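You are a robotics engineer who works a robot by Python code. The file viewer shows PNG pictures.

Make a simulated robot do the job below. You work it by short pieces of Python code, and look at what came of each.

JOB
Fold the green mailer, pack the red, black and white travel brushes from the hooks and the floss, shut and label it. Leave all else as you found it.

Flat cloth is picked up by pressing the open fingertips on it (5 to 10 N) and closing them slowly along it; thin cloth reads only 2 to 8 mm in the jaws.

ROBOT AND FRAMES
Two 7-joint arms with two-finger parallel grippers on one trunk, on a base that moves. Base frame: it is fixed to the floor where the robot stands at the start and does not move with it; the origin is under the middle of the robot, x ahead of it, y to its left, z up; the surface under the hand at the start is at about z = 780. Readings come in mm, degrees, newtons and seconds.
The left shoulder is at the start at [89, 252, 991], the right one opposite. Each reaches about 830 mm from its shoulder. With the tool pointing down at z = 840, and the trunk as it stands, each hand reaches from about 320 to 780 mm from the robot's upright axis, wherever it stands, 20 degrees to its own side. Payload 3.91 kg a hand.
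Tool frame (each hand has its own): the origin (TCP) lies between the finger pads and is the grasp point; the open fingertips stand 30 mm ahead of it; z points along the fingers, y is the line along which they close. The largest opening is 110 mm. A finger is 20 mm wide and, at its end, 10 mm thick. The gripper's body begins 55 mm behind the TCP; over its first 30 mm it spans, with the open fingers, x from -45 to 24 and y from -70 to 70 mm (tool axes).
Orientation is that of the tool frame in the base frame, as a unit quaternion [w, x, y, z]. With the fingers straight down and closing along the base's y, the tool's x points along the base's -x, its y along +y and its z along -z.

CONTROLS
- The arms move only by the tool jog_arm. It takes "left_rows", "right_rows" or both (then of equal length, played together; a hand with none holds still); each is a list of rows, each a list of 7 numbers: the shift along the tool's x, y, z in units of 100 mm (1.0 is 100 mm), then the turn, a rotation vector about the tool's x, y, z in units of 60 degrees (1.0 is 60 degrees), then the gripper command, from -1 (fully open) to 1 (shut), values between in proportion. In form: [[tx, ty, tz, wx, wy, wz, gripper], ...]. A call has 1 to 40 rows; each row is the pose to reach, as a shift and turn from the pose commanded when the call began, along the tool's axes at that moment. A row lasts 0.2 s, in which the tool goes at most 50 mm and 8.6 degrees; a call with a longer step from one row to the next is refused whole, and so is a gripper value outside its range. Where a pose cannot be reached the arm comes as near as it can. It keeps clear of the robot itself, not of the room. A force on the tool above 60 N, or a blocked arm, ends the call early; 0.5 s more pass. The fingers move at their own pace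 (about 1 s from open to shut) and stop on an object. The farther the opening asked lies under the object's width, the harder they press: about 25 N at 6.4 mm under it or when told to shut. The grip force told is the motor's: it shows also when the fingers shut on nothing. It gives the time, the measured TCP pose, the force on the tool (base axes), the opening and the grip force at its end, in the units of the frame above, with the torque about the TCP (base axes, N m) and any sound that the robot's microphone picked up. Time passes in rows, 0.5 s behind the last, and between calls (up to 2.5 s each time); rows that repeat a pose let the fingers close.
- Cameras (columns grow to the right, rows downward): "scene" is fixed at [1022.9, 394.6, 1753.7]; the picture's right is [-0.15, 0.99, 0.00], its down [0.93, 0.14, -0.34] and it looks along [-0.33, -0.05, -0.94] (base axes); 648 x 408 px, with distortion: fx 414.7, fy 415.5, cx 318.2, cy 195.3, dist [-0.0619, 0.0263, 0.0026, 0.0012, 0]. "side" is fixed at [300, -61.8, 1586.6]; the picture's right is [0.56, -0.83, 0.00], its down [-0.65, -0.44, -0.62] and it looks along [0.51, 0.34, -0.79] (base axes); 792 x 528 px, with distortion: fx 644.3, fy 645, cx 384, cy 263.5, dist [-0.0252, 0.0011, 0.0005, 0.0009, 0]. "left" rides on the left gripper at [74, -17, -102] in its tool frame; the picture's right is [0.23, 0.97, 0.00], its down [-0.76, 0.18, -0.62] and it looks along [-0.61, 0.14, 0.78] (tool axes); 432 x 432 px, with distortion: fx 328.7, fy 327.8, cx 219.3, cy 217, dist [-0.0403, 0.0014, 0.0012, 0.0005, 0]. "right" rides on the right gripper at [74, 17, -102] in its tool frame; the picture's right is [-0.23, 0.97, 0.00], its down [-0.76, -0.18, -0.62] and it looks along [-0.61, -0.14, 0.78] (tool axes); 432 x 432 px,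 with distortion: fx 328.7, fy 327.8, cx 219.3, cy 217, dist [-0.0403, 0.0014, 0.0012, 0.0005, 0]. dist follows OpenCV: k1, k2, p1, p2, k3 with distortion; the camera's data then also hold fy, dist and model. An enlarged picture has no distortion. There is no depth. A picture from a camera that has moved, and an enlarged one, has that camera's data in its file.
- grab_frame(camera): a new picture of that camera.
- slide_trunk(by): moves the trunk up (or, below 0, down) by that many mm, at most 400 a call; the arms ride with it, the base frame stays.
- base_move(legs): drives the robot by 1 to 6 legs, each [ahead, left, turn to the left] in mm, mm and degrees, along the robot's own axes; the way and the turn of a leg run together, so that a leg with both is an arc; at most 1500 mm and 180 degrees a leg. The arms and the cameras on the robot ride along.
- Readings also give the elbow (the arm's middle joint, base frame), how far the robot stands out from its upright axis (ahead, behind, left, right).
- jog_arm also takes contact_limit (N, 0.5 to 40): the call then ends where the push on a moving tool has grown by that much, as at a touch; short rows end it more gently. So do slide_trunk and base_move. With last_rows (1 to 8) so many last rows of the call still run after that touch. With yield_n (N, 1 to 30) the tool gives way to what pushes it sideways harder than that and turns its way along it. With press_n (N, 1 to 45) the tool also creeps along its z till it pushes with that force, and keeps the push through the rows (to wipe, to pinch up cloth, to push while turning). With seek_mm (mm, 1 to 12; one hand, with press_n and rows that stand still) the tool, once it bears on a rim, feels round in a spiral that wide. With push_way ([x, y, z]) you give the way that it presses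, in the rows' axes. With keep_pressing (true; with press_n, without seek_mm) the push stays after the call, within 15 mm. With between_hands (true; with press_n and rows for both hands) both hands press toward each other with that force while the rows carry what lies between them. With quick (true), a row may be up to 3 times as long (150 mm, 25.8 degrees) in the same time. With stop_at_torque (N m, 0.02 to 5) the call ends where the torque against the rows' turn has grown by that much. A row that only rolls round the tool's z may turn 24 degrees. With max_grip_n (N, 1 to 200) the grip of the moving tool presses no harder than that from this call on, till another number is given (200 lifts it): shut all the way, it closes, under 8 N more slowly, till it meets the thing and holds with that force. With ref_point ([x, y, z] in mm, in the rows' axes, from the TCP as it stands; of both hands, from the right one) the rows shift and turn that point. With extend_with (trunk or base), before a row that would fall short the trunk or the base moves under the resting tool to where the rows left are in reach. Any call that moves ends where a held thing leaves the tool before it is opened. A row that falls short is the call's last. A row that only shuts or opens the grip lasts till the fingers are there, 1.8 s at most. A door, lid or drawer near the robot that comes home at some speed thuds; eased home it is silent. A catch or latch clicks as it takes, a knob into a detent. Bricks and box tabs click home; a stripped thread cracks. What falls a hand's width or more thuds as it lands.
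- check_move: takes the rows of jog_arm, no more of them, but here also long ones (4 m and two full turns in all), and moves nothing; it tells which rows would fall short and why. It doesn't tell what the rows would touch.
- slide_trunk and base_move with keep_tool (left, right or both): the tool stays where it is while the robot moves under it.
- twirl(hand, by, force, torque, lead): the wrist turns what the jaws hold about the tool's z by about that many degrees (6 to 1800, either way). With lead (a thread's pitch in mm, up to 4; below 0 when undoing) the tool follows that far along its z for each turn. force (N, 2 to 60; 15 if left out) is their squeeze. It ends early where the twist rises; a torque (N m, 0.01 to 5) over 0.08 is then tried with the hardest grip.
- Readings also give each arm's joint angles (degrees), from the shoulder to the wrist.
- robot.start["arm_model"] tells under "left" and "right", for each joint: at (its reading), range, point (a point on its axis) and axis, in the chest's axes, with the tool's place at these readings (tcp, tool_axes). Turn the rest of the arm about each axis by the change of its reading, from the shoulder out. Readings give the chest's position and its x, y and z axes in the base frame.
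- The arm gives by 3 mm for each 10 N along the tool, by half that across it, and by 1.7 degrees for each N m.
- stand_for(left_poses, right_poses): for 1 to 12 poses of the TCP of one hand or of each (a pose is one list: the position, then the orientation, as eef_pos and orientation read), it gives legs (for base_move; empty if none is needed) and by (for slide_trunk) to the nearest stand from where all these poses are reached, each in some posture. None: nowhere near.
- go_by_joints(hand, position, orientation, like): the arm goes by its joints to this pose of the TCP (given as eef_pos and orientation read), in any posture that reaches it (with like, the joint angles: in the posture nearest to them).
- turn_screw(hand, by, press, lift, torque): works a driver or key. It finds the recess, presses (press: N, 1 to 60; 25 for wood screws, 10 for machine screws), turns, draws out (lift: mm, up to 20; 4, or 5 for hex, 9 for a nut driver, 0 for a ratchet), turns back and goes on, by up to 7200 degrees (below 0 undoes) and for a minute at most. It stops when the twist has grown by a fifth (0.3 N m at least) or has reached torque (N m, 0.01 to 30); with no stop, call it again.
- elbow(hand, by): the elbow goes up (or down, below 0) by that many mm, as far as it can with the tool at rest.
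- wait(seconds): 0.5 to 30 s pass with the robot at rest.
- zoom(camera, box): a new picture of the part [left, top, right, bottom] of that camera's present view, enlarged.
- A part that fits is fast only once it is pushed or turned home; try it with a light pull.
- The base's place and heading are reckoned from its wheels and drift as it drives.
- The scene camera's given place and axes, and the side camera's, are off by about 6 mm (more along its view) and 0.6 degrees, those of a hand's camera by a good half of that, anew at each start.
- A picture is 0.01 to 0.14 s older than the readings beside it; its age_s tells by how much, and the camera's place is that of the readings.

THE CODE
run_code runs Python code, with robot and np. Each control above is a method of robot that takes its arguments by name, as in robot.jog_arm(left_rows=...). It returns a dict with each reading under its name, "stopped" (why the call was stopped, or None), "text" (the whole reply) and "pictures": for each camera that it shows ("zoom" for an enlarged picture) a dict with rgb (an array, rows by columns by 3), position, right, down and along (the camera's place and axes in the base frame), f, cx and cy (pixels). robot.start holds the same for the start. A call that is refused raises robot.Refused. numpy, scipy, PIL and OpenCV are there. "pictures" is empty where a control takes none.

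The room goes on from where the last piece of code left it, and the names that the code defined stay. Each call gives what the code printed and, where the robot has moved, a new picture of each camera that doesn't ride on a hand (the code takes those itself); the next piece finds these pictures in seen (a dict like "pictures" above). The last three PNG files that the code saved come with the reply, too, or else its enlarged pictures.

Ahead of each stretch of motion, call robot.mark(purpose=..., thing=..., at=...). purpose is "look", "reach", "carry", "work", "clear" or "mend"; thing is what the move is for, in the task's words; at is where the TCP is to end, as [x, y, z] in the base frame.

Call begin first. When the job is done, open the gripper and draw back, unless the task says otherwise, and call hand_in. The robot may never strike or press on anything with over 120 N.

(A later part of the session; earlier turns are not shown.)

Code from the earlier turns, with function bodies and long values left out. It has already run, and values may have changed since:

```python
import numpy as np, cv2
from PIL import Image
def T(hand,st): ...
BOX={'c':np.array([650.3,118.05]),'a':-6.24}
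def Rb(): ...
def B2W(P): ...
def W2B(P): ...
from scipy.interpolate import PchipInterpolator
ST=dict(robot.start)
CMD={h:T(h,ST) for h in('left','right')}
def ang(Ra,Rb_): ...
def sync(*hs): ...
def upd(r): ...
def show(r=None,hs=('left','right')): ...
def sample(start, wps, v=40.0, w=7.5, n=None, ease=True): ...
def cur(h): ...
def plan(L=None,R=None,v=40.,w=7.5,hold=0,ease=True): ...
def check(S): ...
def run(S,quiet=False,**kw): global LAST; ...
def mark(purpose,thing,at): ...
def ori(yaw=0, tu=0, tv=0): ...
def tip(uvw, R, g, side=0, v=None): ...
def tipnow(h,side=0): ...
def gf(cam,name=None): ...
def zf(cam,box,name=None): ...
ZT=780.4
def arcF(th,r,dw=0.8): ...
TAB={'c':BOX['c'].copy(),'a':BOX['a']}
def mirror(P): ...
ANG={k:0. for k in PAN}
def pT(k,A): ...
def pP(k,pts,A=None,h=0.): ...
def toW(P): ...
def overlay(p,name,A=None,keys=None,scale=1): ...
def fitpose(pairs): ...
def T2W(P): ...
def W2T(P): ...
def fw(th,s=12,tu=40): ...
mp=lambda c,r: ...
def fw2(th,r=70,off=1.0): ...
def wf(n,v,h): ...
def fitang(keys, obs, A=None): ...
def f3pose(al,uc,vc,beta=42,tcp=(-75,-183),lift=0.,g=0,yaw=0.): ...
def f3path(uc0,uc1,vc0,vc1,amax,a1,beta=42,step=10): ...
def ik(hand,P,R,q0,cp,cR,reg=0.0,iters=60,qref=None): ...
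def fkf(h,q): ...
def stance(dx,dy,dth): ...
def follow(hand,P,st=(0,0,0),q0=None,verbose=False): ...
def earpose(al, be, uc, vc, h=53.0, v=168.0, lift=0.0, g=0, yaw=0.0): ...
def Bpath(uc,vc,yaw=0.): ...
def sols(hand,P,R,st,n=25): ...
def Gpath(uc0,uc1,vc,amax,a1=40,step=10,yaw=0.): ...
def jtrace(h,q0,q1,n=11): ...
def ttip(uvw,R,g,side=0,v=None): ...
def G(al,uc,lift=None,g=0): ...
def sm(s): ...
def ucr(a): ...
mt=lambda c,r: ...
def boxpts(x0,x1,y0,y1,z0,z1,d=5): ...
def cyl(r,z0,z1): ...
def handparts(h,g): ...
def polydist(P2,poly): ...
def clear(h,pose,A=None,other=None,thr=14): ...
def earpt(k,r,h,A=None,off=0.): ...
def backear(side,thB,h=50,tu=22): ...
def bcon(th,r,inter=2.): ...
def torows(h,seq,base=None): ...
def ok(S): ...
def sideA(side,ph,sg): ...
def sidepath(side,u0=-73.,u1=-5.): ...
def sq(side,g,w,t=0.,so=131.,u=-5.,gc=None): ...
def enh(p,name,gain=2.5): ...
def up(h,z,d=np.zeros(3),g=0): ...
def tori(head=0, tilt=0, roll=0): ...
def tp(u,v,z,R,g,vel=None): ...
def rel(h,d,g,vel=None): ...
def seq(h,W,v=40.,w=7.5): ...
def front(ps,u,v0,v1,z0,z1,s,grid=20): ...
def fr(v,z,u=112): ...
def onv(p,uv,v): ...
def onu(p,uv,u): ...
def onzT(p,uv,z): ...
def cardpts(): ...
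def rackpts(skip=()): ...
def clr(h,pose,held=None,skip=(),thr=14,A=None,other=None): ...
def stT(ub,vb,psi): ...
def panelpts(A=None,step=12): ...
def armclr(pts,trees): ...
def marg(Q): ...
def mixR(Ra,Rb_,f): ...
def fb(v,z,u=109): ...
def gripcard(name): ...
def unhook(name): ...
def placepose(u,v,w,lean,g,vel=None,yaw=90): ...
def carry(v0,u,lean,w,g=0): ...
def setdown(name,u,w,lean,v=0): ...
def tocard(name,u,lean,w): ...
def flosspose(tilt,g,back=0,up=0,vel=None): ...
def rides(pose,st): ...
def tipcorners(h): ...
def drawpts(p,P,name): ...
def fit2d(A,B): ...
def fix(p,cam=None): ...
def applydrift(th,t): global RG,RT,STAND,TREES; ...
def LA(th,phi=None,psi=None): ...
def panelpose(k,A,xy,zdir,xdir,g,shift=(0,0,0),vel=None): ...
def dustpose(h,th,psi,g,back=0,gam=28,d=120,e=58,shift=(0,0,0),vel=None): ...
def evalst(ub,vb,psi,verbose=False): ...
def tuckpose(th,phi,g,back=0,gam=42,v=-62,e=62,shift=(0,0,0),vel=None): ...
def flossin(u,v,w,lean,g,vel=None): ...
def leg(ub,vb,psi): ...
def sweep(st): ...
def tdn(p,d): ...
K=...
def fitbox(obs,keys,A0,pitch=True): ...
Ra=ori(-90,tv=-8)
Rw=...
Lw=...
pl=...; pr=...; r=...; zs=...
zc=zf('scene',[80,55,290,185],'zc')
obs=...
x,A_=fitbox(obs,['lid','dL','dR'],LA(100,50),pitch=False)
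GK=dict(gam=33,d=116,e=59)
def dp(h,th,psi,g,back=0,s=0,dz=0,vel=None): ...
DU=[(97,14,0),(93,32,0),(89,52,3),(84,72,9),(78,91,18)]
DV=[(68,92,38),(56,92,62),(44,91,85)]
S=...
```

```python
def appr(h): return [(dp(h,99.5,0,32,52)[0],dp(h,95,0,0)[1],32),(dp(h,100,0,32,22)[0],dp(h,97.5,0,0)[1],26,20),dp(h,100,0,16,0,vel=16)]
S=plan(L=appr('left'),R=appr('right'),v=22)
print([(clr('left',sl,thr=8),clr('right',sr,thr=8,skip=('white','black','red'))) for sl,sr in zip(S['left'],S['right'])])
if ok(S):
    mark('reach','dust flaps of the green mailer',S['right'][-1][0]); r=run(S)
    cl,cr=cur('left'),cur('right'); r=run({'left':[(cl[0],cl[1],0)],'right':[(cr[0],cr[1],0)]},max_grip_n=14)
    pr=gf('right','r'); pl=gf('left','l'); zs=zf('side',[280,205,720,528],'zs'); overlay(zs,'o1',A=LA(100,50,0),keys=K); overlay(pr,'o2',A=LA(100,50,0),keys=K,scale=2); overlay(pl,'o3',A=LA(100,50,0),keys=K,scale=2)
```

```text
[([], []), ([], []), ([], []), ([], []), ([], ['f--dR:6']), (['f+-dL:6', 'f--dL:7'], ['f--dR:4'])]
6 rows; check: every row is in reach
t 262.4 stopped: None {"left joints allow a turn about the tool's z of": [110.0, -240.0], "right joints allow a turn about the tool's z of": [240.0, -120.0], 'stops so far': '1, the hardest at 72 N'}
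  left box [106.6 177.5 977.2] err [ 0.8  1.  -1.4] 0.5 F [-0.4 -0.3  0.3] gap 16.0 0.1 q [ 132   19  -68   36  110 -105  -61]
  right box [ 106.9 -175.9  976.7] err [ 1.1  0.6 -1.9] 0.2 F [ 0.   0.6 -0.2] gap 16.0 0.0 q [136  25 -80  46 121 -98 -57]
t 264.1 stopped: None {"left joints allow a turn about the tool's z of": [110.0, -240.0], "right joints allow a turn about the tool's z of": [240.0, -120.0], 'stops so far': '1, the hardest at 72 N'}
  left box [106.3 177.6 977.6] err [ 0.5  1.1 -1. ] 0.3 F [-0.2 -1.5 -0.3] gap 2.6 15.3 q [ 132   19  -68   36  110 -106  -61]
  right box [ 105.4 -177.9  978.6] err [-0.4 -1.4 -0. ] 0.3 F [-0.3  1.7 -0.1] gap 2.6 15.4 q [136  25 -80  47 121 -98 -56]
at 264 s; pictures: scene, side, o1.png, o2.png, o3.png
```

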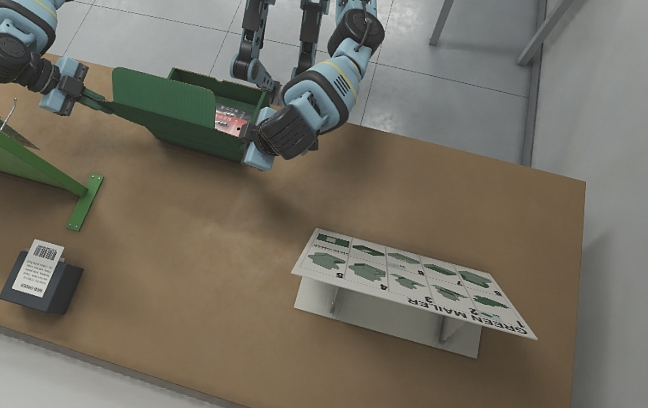

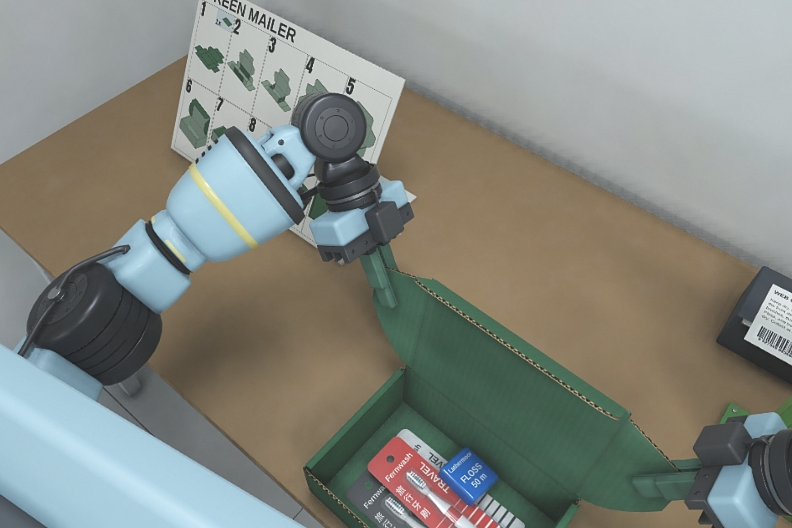

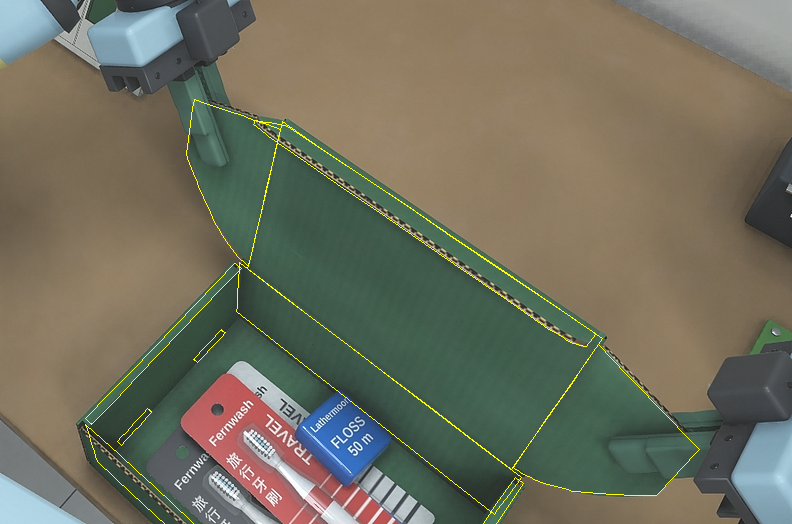

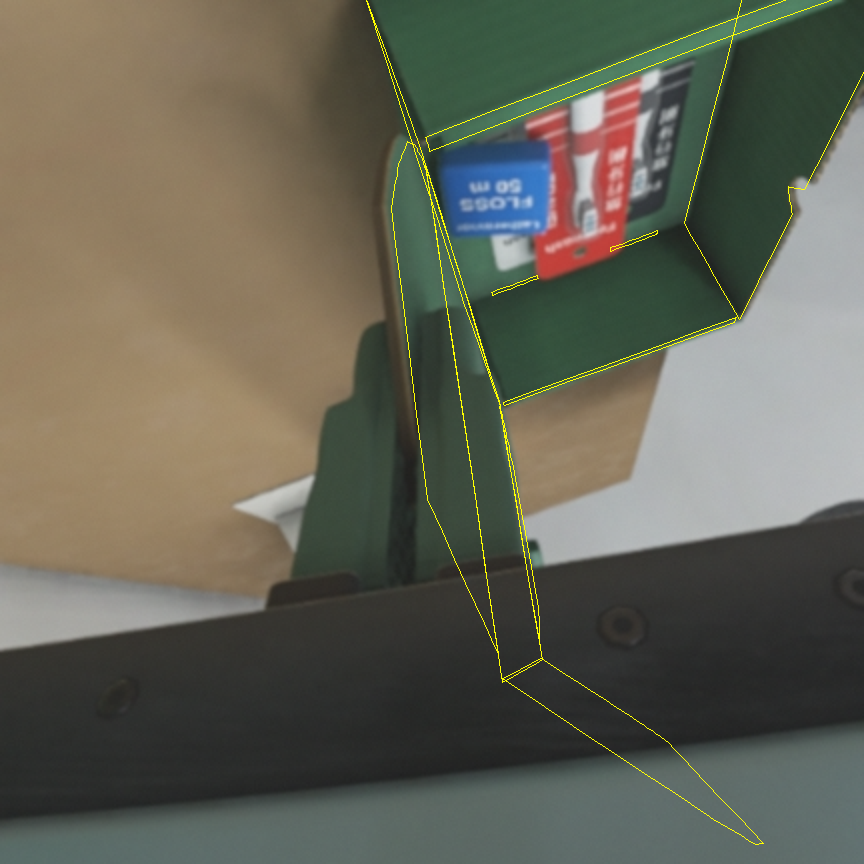

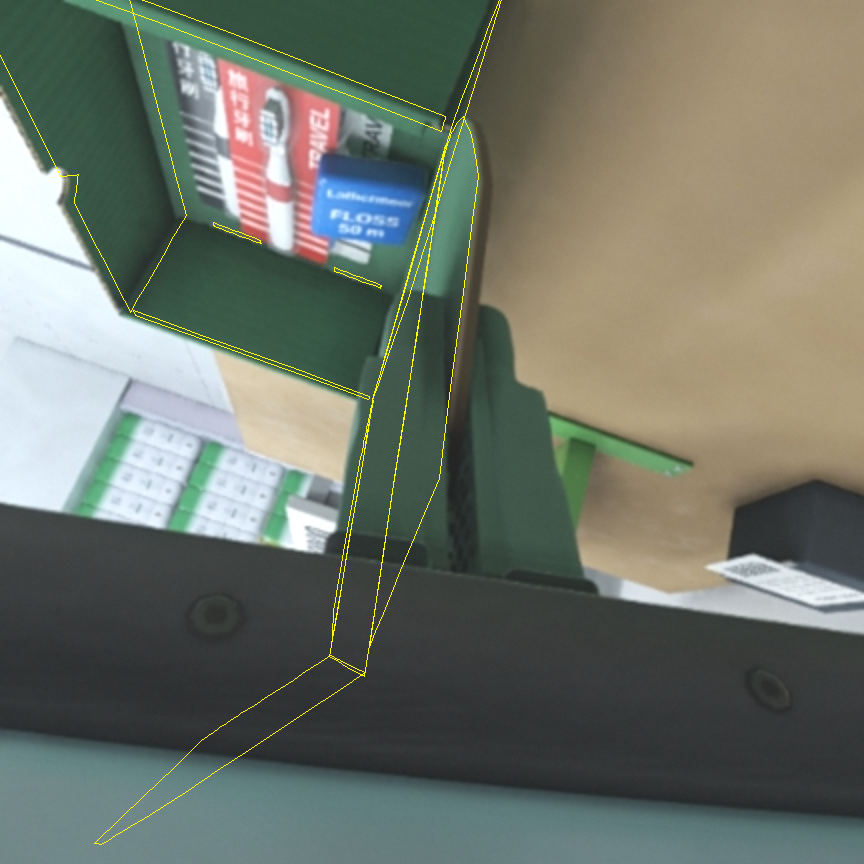

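```python
def both(keys,N,g=0):
    keys=np.array(keys,float); t=np.linspace(0,1,len(keys)); f=PchipInterpolator(t,keys); s=np.arange(1,N+1)/N; s=s-0.175*np.sin(2*np.pi*s)/(2*np.pi)
    return {h:[dp(h,k[0],k[1],g,s=k[2],dz=k[3]) for k in f(s)] for h in('left','right')}
S=both([(100,0,0,0),(96.5,18,0,0),(92.5,36,1,0),(88,54,4,0),(83,73,10,0),(76,91,20,0)],15)
if ok(S):
    mark('work','dust flaps of the green mailer',S['right'][-1][0]); r=run(S); print(ST['left_torque'],ST['right_torque'])
    c0=BOX['c'].copy()
    def shifted(s,f):
        BOX['c']=(np.r_[c0,0]+Rb()@[s,0,0])[:2]
        try: f()
        finally: BOX['c']=c0.copy()
    pr=gf('right','r'); pl=gf('left','l'); zs=zf('side',[280,205,720,528],'zs'); A_=LA(76,50,91)
    shifted(20,lambda:(overlay(zs,'o1',A=A_,keys=K),overlay(pr,'o2',A=A_,keys=K,scale=2),overlay(pl,'o3',A=A_,keys=K,scale=2)))
```

```text
15 rows; check: every row is in reach
t 267.5 stopped: None {"left joints allow a turn about the tool's z of": [260.0, -120.0], "right joints allow a turn about the tool's z of": [110.0, -270.0], 'stops so far': '1, the hardest at 72 N'}
  left box [ 20.3 116.4 962.6] err [-0.  -0.1 -0.1] 0.2 F [-0.9 -1.4  2.2] gap 2.6 15.0 q [135  35 -82 116  56 -90  79]
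  right box [  19.9 -117.   961.6] err [-0.5 -0.5 -1.1] 0.5 F [-0.7  0.9  0.2] gap 2.6 15.2 q [150  33 -99 116  63 -81  89]
[0.02, 0.13, -0.2] [0.06, 0.13, 0.17]
at 268 s; pictures: scene, side, o1.png, o2.png, o3.png
```

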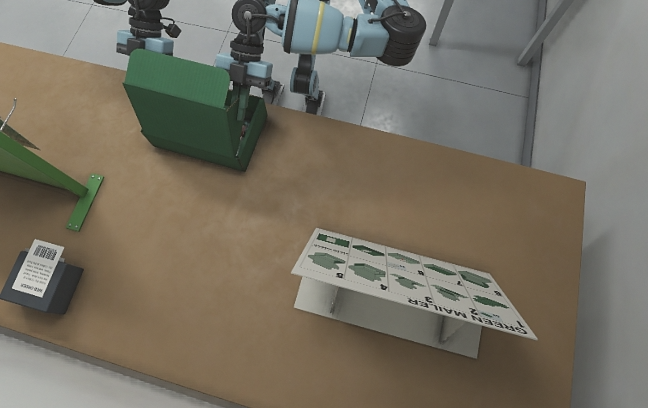

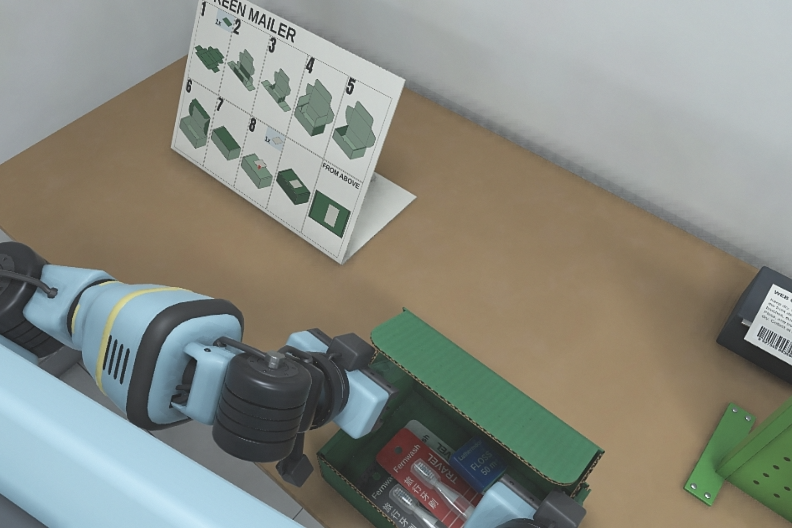

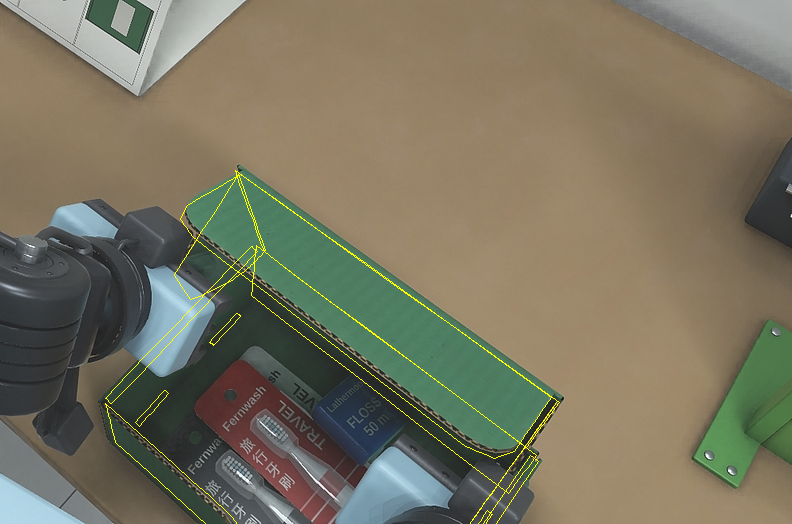

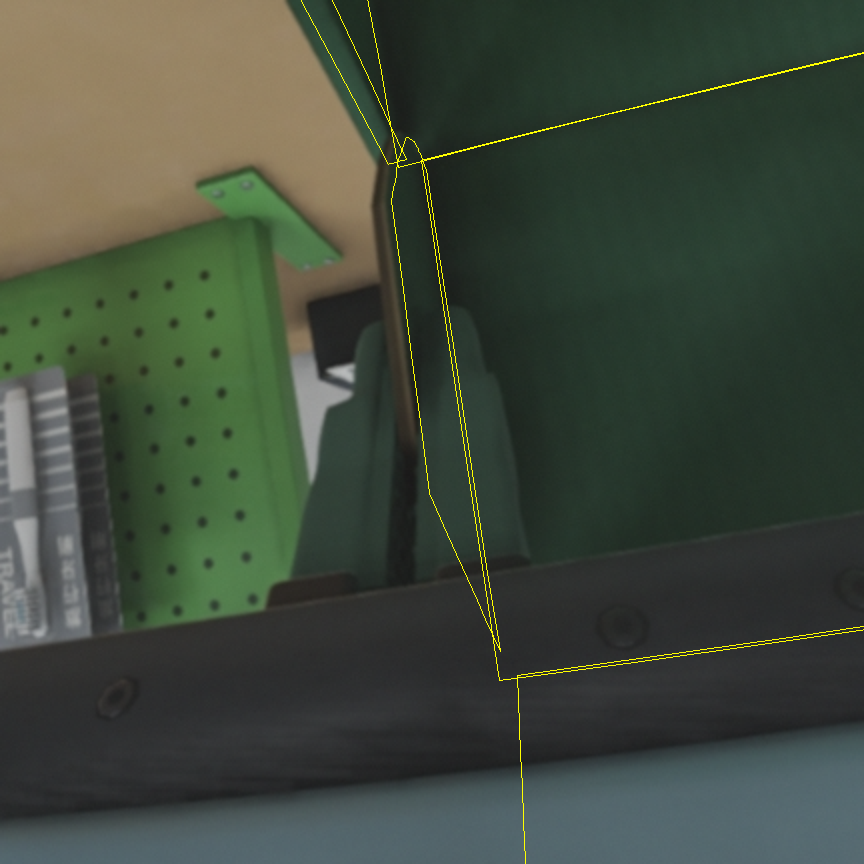

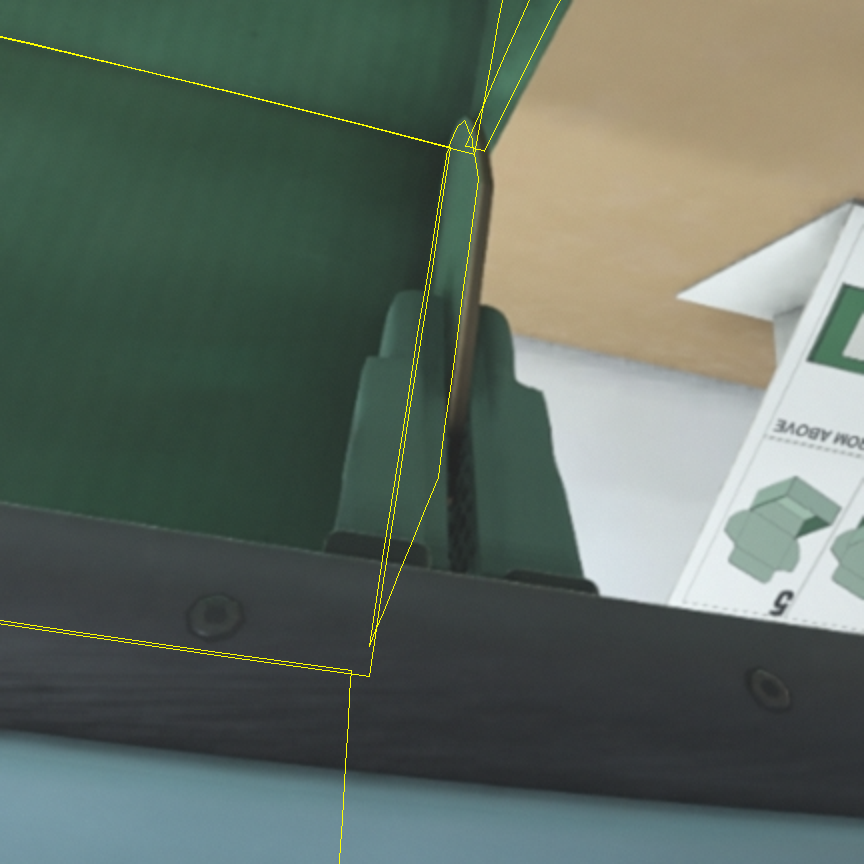

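```python
S=both([(76,91,20,0),(66,92,42,0),(55,92,66,0),(43,91,90,0)],9)
if ok(S):
    mark('work','lid of the green mailer',S['right'][-1][0]); r=run(S); print(ST['left_torque'],ST['right_torque'])
    BOX['c']=(np.r_[c0,0]+Rb()@[90,0,0])[:2]
    pr=gf('right','r'); pl=gf('left','l'); zs=zf('side',[280,205,720,528],'zs'); A_=LA(43,50,91); zc=zf('scene',[90,70,290,200],'zc')
    overlay(zc,'o1',A=A_,keys=K); overlay(pr,'o2',A=A_,keys=K,scale=2); overlay(pl,'o3',A=A_,keys=K,scale=2)
```

```text
9 rows; check: every row is in reach
t 269.9 stopped: None {"left joints allow a turn about the tool's z of": [310.0, -160.0], "right joints allow a turn about the tool's z of": [160.0, -320.0], 'stops so far': '1, the hardest at 72 N'}
  left box [ 50.6 114.9 900.2] err [-0.  -1.5 -0.2] 0.2 F [-0.7  0.   0.5] gap 2.6 15.0 q [124  36 -98 122   2 -84  97]
  right box [  51.6 -116.5  900.5] err [ 1.  -0.1  0.1] 0.2 F [0.4 1.8 0.2] gap 2.6 15.2 q [ 139   30 -115  122   10  -88  112]
[0.06, 0.05, -0.19] [-0.02, -0.05, 0.15]
at 270 s; pictures: scene, side, o1.png, o2.png, o3.png
```

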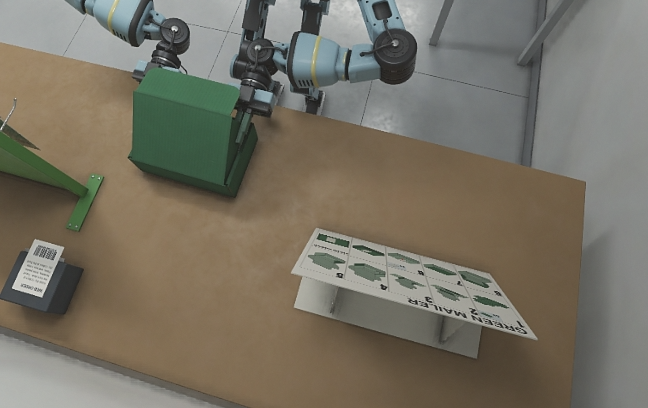

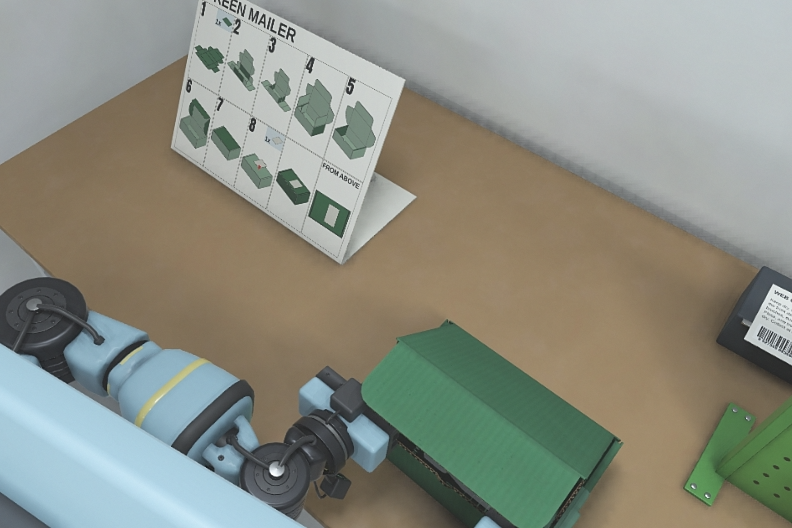

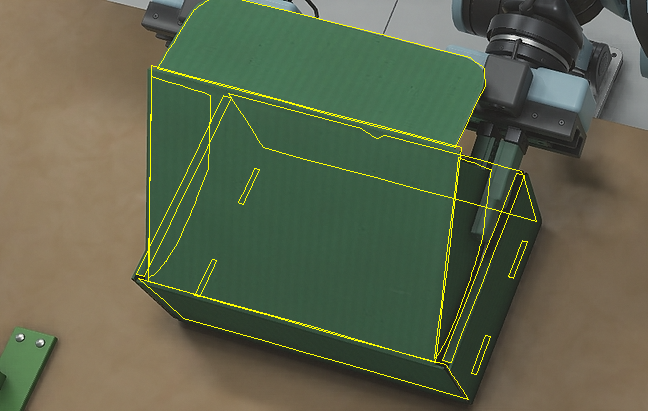

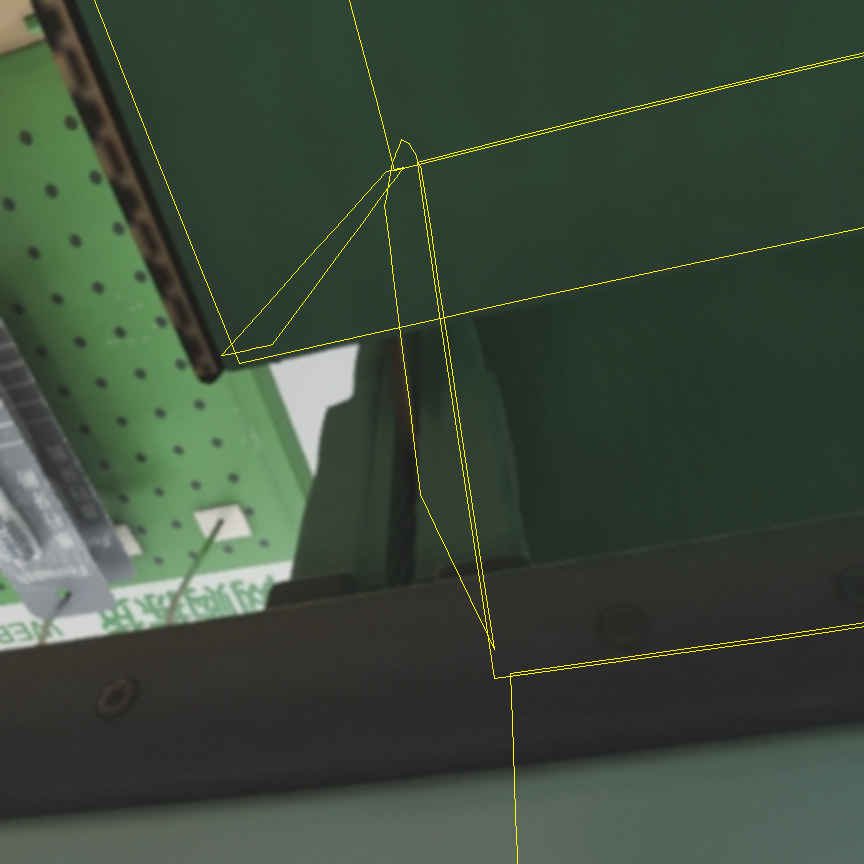

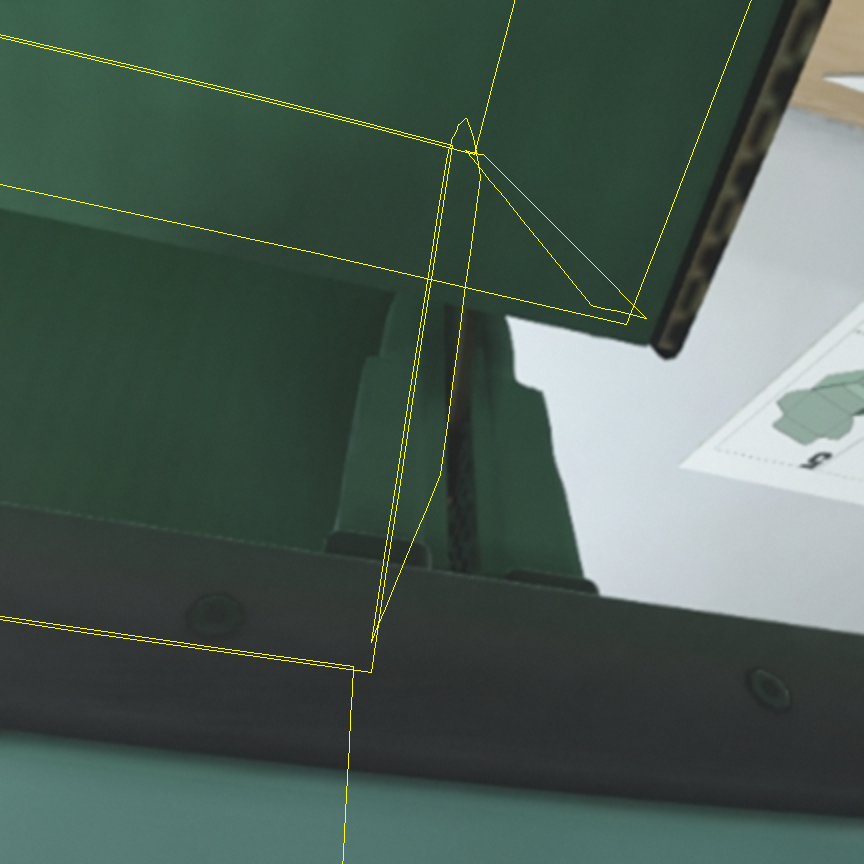

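```python
cl,cr=cur('left'),cur('right'); mark('clear','dust flaps of the green mailer',cr[0])
r=run({'left':[(cl[0],cl[1],16)]*2,'right':[(cr[0],cr[1],16)]*2},max_grip_n=200)
zc=zf('scene',[110,65,290,205],'zc'); overlay(zc,'o1',A=LA(43,50,91),keys=['lid','tuck']); zs=zf('side',[340,300,660,528],'zs')
```

```text
t 270.6 stopped: None {"left joints allow a turn about the tool's z of": [310.0, -160.0], "right joints allow a turn about the tool's z of": [160.0, -320.0], 'stops so far': '1, the hardest at 72 N'}
  left box [-39.3 117.4 899.4] err [ 0.2  0.9 -1. ] 0.3 F [-0.6 -0.1 -0.3] gap 16.8 0.1 q [124  35 -98 122   2 -85  97]
  right box [ -40.1 -117.8  900.7] err [-0.6 -1.3  0.3] 0.1 F [ 1.1  0.  -0.1] gap 15.7 0.1 q [ 139   30 -115  122   10  -88  112]
at 271 s; pictures: scene, side, zc.png, o1.png, zs.png
```

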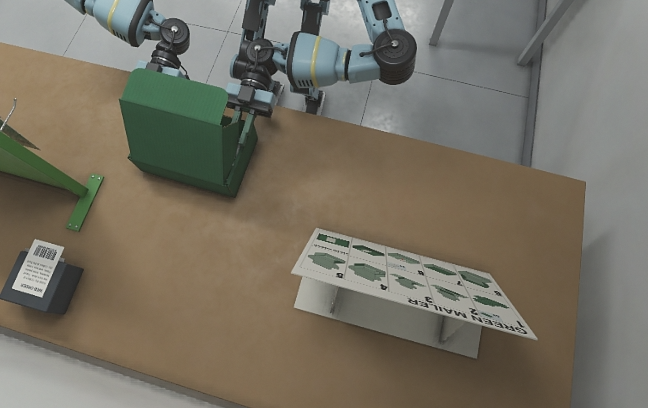

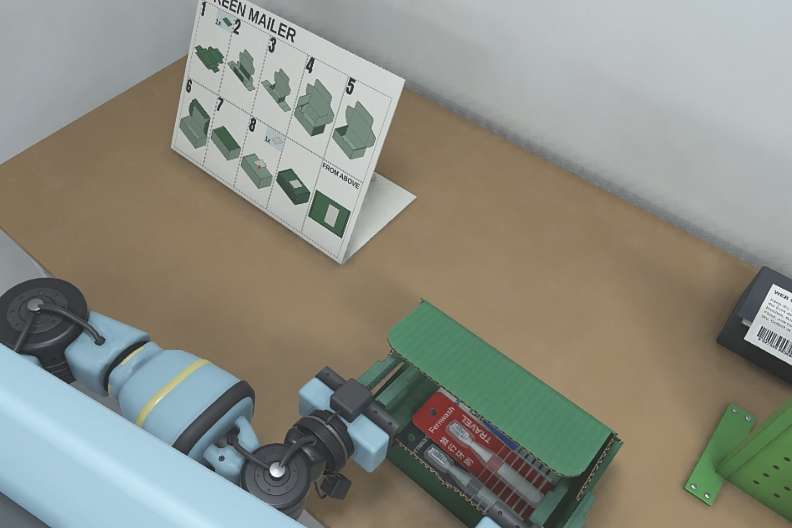

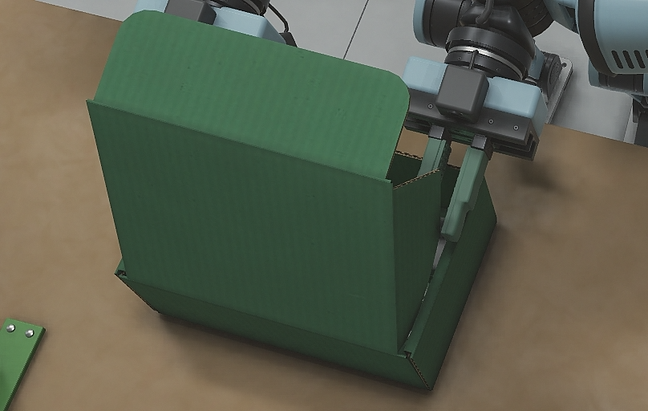

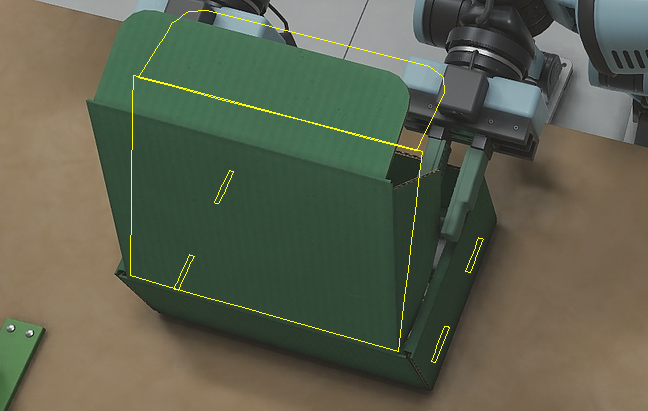

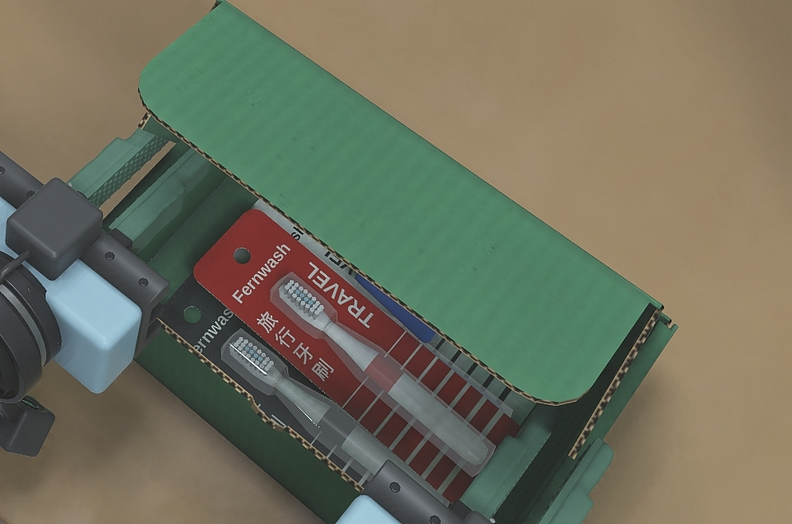

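```python
obs=[(zc,(88,100),'lid',(333,-117.5)),(zc,(393,182),'lid',(333,117.5)),(zc,(438,171),'dL',(300,191.5)),(zc,(396,187),'dL',(326,118.5)),(zc,(432,390),'oL',(85.5,128.5)),(zc,(160,314),'oR',(85.5,-128.5)),(zc,(152,11),'tuck',(410,-93)),(zc,(390,72),'tuck',(410,93)),
     (zs,(660,308),'lid',(333,-117.5)),(zs,(220,1),'lid',(333,117.5)),(zs,(574,458),'dR',(300,-191.5)),(zs,(142,127),'dL',(300,191.5)),(zs,(672,326),'oR',(85.5,-212)),(zs,(540,403),'tuck',(410,-93))]
x,A_=fitbox(obs,['lid','tuck','dL','dR'],LA(63,50,88),pitch=False); print('theta',180-ANG['B']-A_['lid'])
pr=gf('right'); pl=gf('left')
a=zf('scene',[212,120,262,200]); b=zf('side',[545,425,635,528])
im=Image.new('RGB',(1500,900)); im.paste(Image.fromarray(a['rgb']).resize((a['rgb'].shape[1],a['rgb'].shape[0])),(0,0)); im.paste(Image.fromarray(b['rgb']),(700,0)); 
im.paste(Image.fromarray(np.clip(pr['rgb']*1.8,0,255).astype(np.uint8)),(0,450)); im.paste(Image.fromarray(np.clip(pl['rgb']*1.5,0,255).astype(np.uint8)),(450,460)); im.save('m.png')
print([c for h in('left','right') for c in clr(h,(*T(h,ST),16),A=A_,thr=8)])
```

```text
du,dv,yaw,pitch [ 2.1 -0.8  0.3  0. ] {'lid': np.float64(29.6), 'tuck': np.float64(49.8), 'dL': np.float64(86.0), 'dR': np.float64(86.1)} res [1.3 2.5 2.4 3.5 1.6 2.1 0.5 1.  0.9 2.8 0.3 1.8 2.7 7.9]
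theta 61.388445056320705
['f+-dL:2', 'f--dR:2']
at 271 s; pictures: m.png
```

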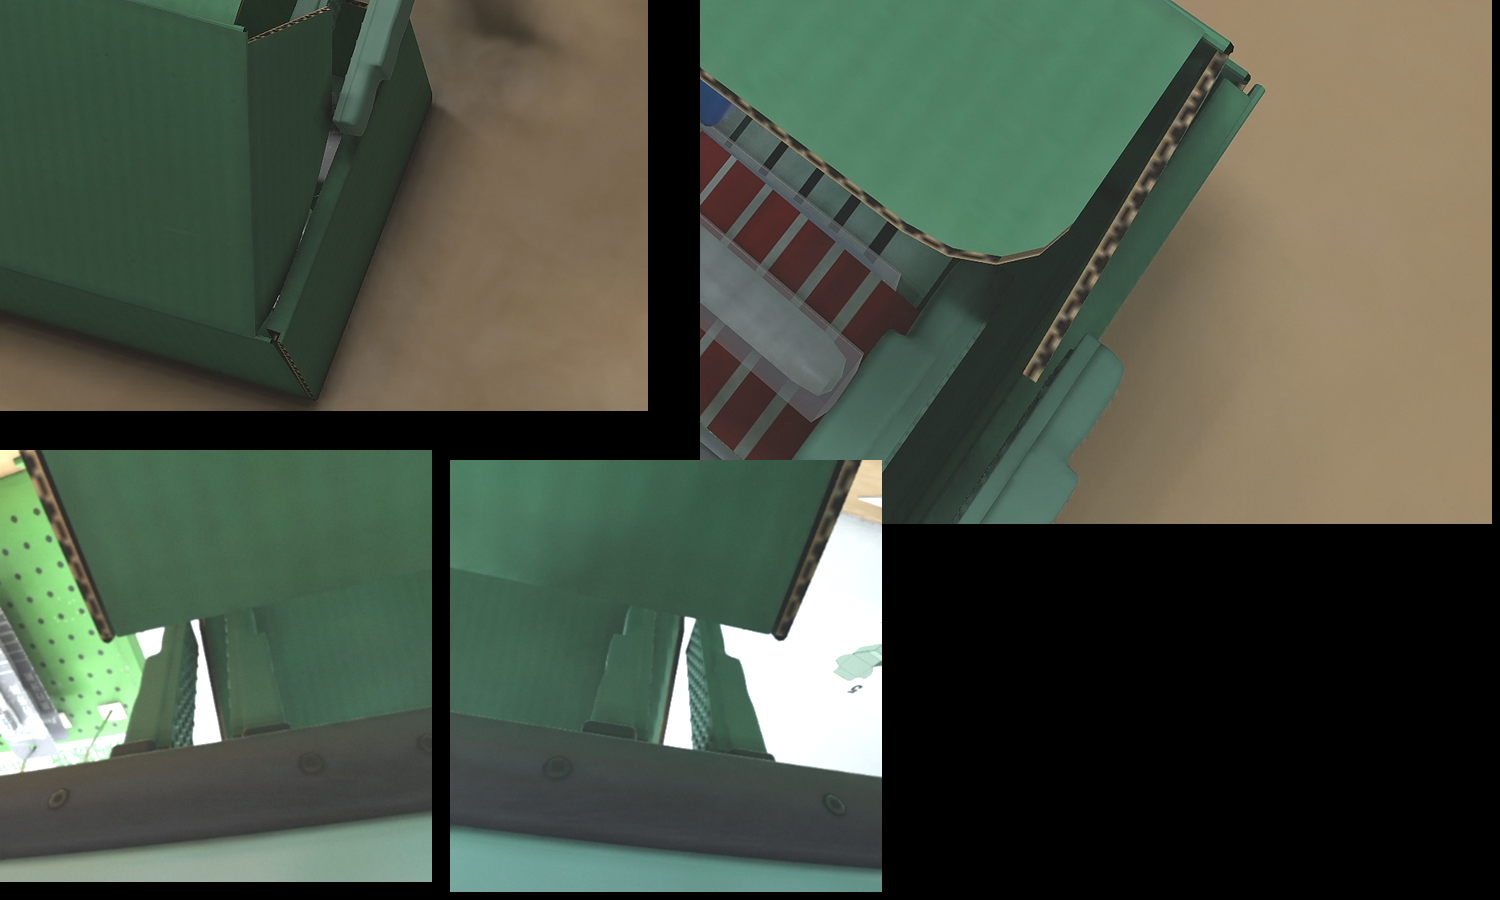

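```python
r=robot.wait(seconds=2); upd(r)
for h in('left','right'): print(h,np.array(r[h+'_mean force'])@Rb(),np.array(r[h+'_torque'])@Rb(),r[h+'_finger_force'])
zc2=zf('scene',[110,65,290,205],'zc'); print(np.abs(zc2['rgb'].astype(int)-zc['rgb']).mean())
a=zf('scene',[212,150,252,190]); Image.fromarray(np.clip(a['rgb']*1.7,0,255).astype(np.uint8)).save('a.png')
b=zf('side',[345,335,425,405]); Image.fromarray(np.clip(b['rgb']*1.5,0,255).astype(np.uint8)).save('b.png')
```

```text
left [-0.   0.   0.1] [ 0. -0. -0.] 0.1
right [-0.  -0.1  0. ] [0.1 0.  0. ] 0.0
0.9729894465971785
at 273 s; pictures: scene, side, zc.png, a.png, b.png
```

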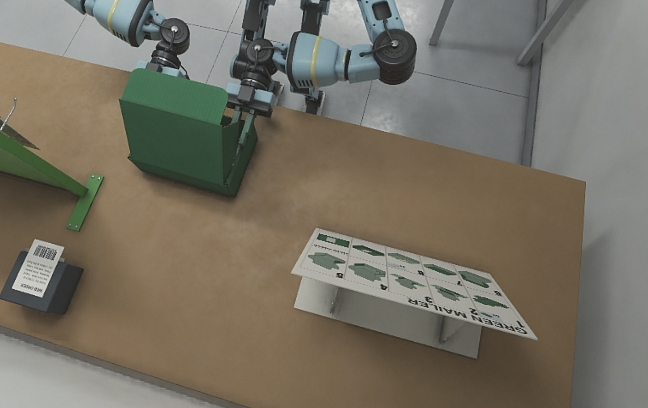

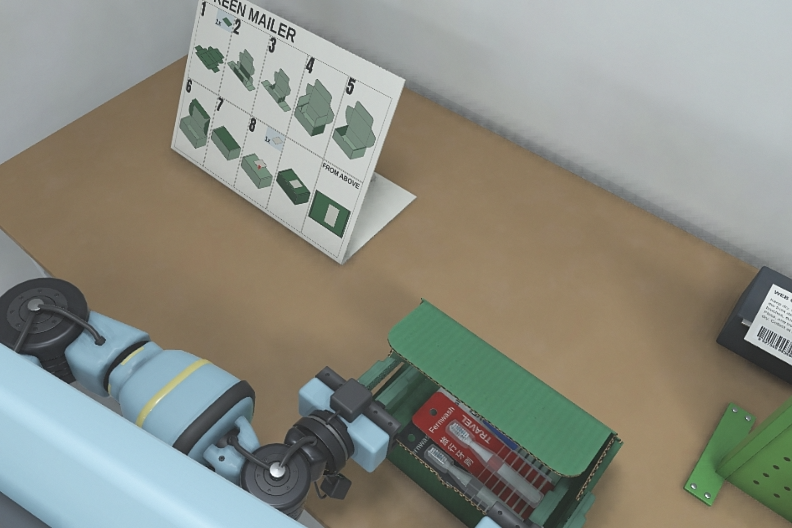

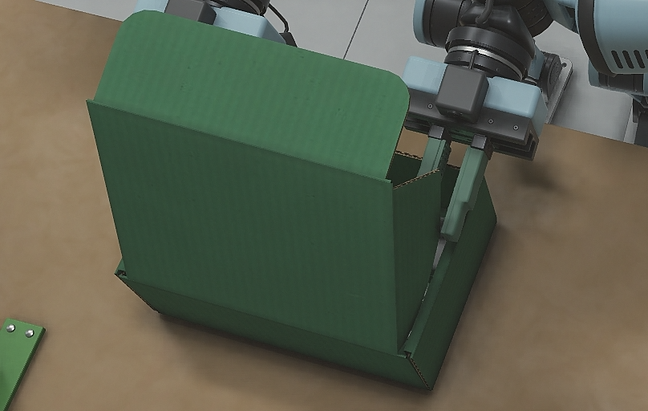

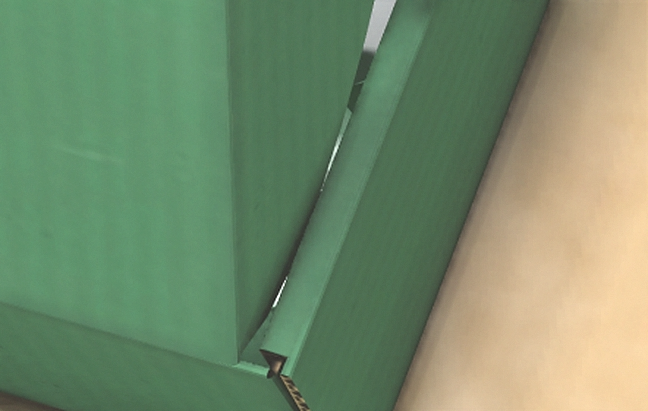

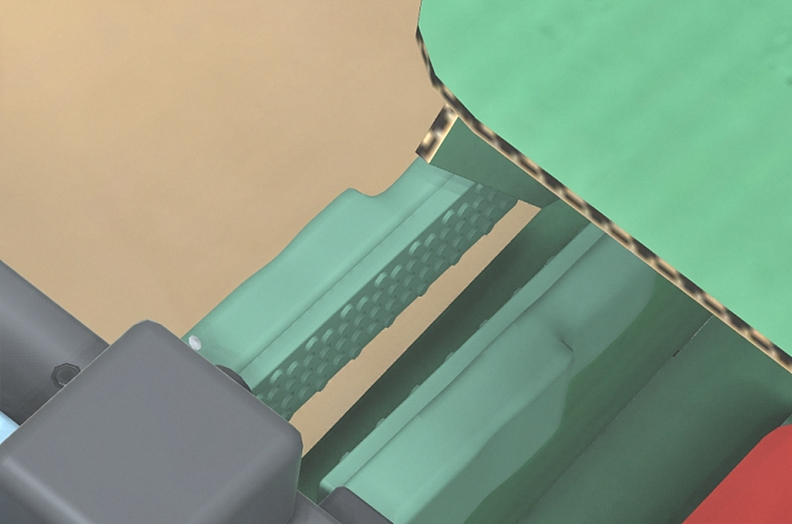

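```python
BOX['c']=B2W([1,-0.4,0])[:2]; BOX['a']+=0.15; ANG.update(A_)
VR=-30
def ridge(th,phi,ef,t,g=None,up=0,vel=None):
    A=LA(th,phi,88); R=ori(90,tu=t); Rl=Rb().T@R
    y=Rl[:,1]*np.sign(Rl[0,1]); z=Rl[:,2]          # y: from the front finger to the rear one
    Rk,tk=pT('tuck',A); n=-Rk[:,2]; Pf=pP('tuck',[(333+ef,VR)],A,-1.3)[0]
    Pf=Pf+n*max(0,(y@n)*8)                          # outer tip corner may touch first
    if g is None:
        Rl_,_=pT('lid',A); nl=-Rl_[:,2]; Q=pP('lid',[(300,VR)],A,-1.3)[0]; g=((Q-Pf)@nl)/(y@nl)
    c=Pf+y*g/2-z*30+[0,0,up]; o=(B2W(c+[0,0,ZT]),R,float(g)); return o+(vel,) if vel else o
RK=[(61.4,50,52,25,56),(61,70,50,24,52),(59,90,47,21,None),(54,104,45,18,None),(46,111,44,15,None),(37,113,43,12,None),(29,113,41,10,None),(22,111,36,10,None)]
for k in RK:
    p=ridge(*k); print(k,np.round(W2B(p[0])-[0,0,ZT]),round(p[2],1),clr('right',p,A=LA(k[0],k[1],88),thr=12),'tip',np.round(pP('tuck',[(410,0)],LA(k[0],k[1]),-1.3)[0]))
Ran=ori(-90,tv=-22); Rr0=CMD['right'][1]; Rl0=CMD['left'][1]; R1=ori(90,tu=25)
def back(h,d,dv=0,dz=0,g=16,R=None,vel=None):
    o=(CMD[h][0]-CMD[h][1][:,2]*d+Rb()@[0,dv,dz],CMD[h][1] if R is None else R,g); return o+(vel,) if vel else o
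Lw=[back('left',32,0,0,18,vel=16),back('left',48,30,14,22,mixR(Rl0,Ran,0.2)),(B2W([-65,172,ZT+150]),mixR(Rl0,Ran,0.62),26),tip((-48,137,108),Ran,30),tip((-48,133,90),Ran,30,v=10)]
Rw=[back('right',32,0,0,18,vel=16),back('right',55,-35,25,24,mixR(Rr0,R1,0.12)),(B2W([-85,-178,ZT+235]),mixR(Rr0,R1,0.5),40),(B2W([-45,-125,ZT+308]),mixR(Rr0,R1,0.85),52),ridge(*RK[0],up=14)]
S=plan(L=Lw,R=Rw,v=40)
for sl,sr in zip(S['left'],S['right']): print(np.round(W2B(sl[0])-[0,0,ZT]),np.round(W2B(sr[0])-[0,0,ZT]),clr('left',sl,other=sr,thr=14),clr('right',sr,thr=14,skip=('white','black','red')))
ok(S)
e,Q,PT=follow('right',S['right']+[ridge(*k) for k in RK]); print(e.round().max(),marg(Q).round())
print([clr('left',S['left'][-1],A=LA(k[0],k[1],87),other=ridge(*k),thr=8) for k in RK])
```

```text
(61.4, 50, 52, 25, 56) [-31. -30. 285.] 56.0 ['f+-tuck:-1'] tip [-69.   0. 246.]
(61, 70, 50, 24, 52) [-33. -30. 262.] 52.0 ['f+-tuck:-0'] tip [-71.   0. 218.]
(59, 90, 47, 21, None) [-29. -30. 240.] 49.0 ['f+-tuck:0', 'f--lid:0', 'f--tuck:2'] tip [-66.   0. 188.]
(54, 104, 45, 18, None) [-28. -30. 220.] 47.6 ['f+-tuck:0', 'f--lid:0', 'f--tuck:8'] tip [-62.   0. 160.]
(46, 111, 44, 15, None) [-33. -30. 199.] 49.0 ['f+-tuck:0', 'f--lid:0'] tip [-63.   0. 134.]
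(37, 113, 43, 12, None) [-38. -30. 177.] 54.8 ['f+-tuck:0', 'f--lid:0'] tip [-67.   0. 109.]
(29, 113, 41, 10, None) [-39. -30. 159.] 62.8 ['f+-lid:12', 'f+-tuck:0', 'f--lid:0'] tip [-69.   0.  88.]
(22, 111, 36, 10, None) [-42. -30. 145.] 66.8 ['f+-lid:7', 'f+-tuck:0', 'f--lid:0'] tip [-71.   0.  69.]
[-54. 116. 121.] [ -51. -114.  121.] ['f+-dL:1'] ['f--dR:-1']
[-66. 116. 124.] [ -62. -114.  123.] ['f+-dL:10'] ['f--dR:7']
[-74. 118. 127.] [ -73. -116.  126.] [] []
[-80. 126. 132.] [ -87. -131.  137.] [] []
[-85. 138. 138.] [ -95. -149.  153.] [] []
[-87. 147. 142.] [ -94. -157.  167.] [] []
[-87. 153. 145.] [ -92. -164.  180.] [] []
[-83. 159. 146.] [ -91. -170.  194.] [] []
[-78. 164. 148.] [ -89. -175.  208.] [] []
[-73. 168. 149.] [ -87. -177.  222.] [] []
[-68. 171. 150.] [ -85. -178.  237.] [] []
[-64. 172. 150.] [ -80. -175.  254.] [] []
[-60. 169. 149.] [ -73. -167.  272.] [] []
[-56. 164. 147.] [ -64. -157.  288.] [] []
[-53. 159. 144.] [ -56. -145.  300.] [] []
[-50. 154. 141.] [ -48. -132.  307.] ['f+-dL:12'] []
[-48. 150. 138.] [ -42. -117.  308.] ['f+-dL:8'] []
[-48. 147. 134.] [-38. -93. 307.] ['body-dL:13', 'f+-dL:8'] []
[-48. 146. 126.] [-34. -62. 304.] ['body-dL:8', 'f+-dL:9'] []
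[-48. 144. 118.] [-31. -30. 299.] ['body-dL:2', 'f+-eFL:12', 'f+-dL:10', 'f+-oL:6', 'f+-sL:6', 'f+-iL:8', 'f--eFL:10', 'f--oL:6', 'f--sL:6', 'f--iL:8'] ['f+-tuck:13']
20 rows; check: every row is in reach
0.0 [16. 32. 34.  8. 71. 19. 61.]
[['body-dL:3', 'f+-oL:6', 'f+-sL:6', 'f--oL:6', 'f--sL:6'], ['body-dL:3', 'f+-oL:6', 'f+-sL:6', 'f--oL:6', 'f--sL:6'], ['body-dL:3', 'f+-oL:6', 'f+-sL:6', 'f--oL:6', 'f--sL:6'], ['body-dL:3', 'f+-dL:6', 'f+-oL:6', 'f+-sL:6', 'f--oL:6', 'f--sL:6'], ['body-dL:4', 'f+-dL:1', 'f+-oL:6', 'f+-sL:6', 'f--oL:6', 'f--sL:6'], ['body-lid:5', 'body-dL:8', 'f+-dL:2', 'f+-oL:6', 'f+-sL:6', 'f--dL:5', 'f--oL:6', 'f--sL:6'], ['f+-dL:3', 'f+-oL:6', 'f+-sL:6', 'f--dL:2', 'f--oL:6', 'f--sL:6'], ['f+-dL:3', 'f+-oL:6', 'f+-sL:6', 'f--dL:3', 'f--oL:6', 'f--sL:6']]
at 273 s; pictures: scene, side
```

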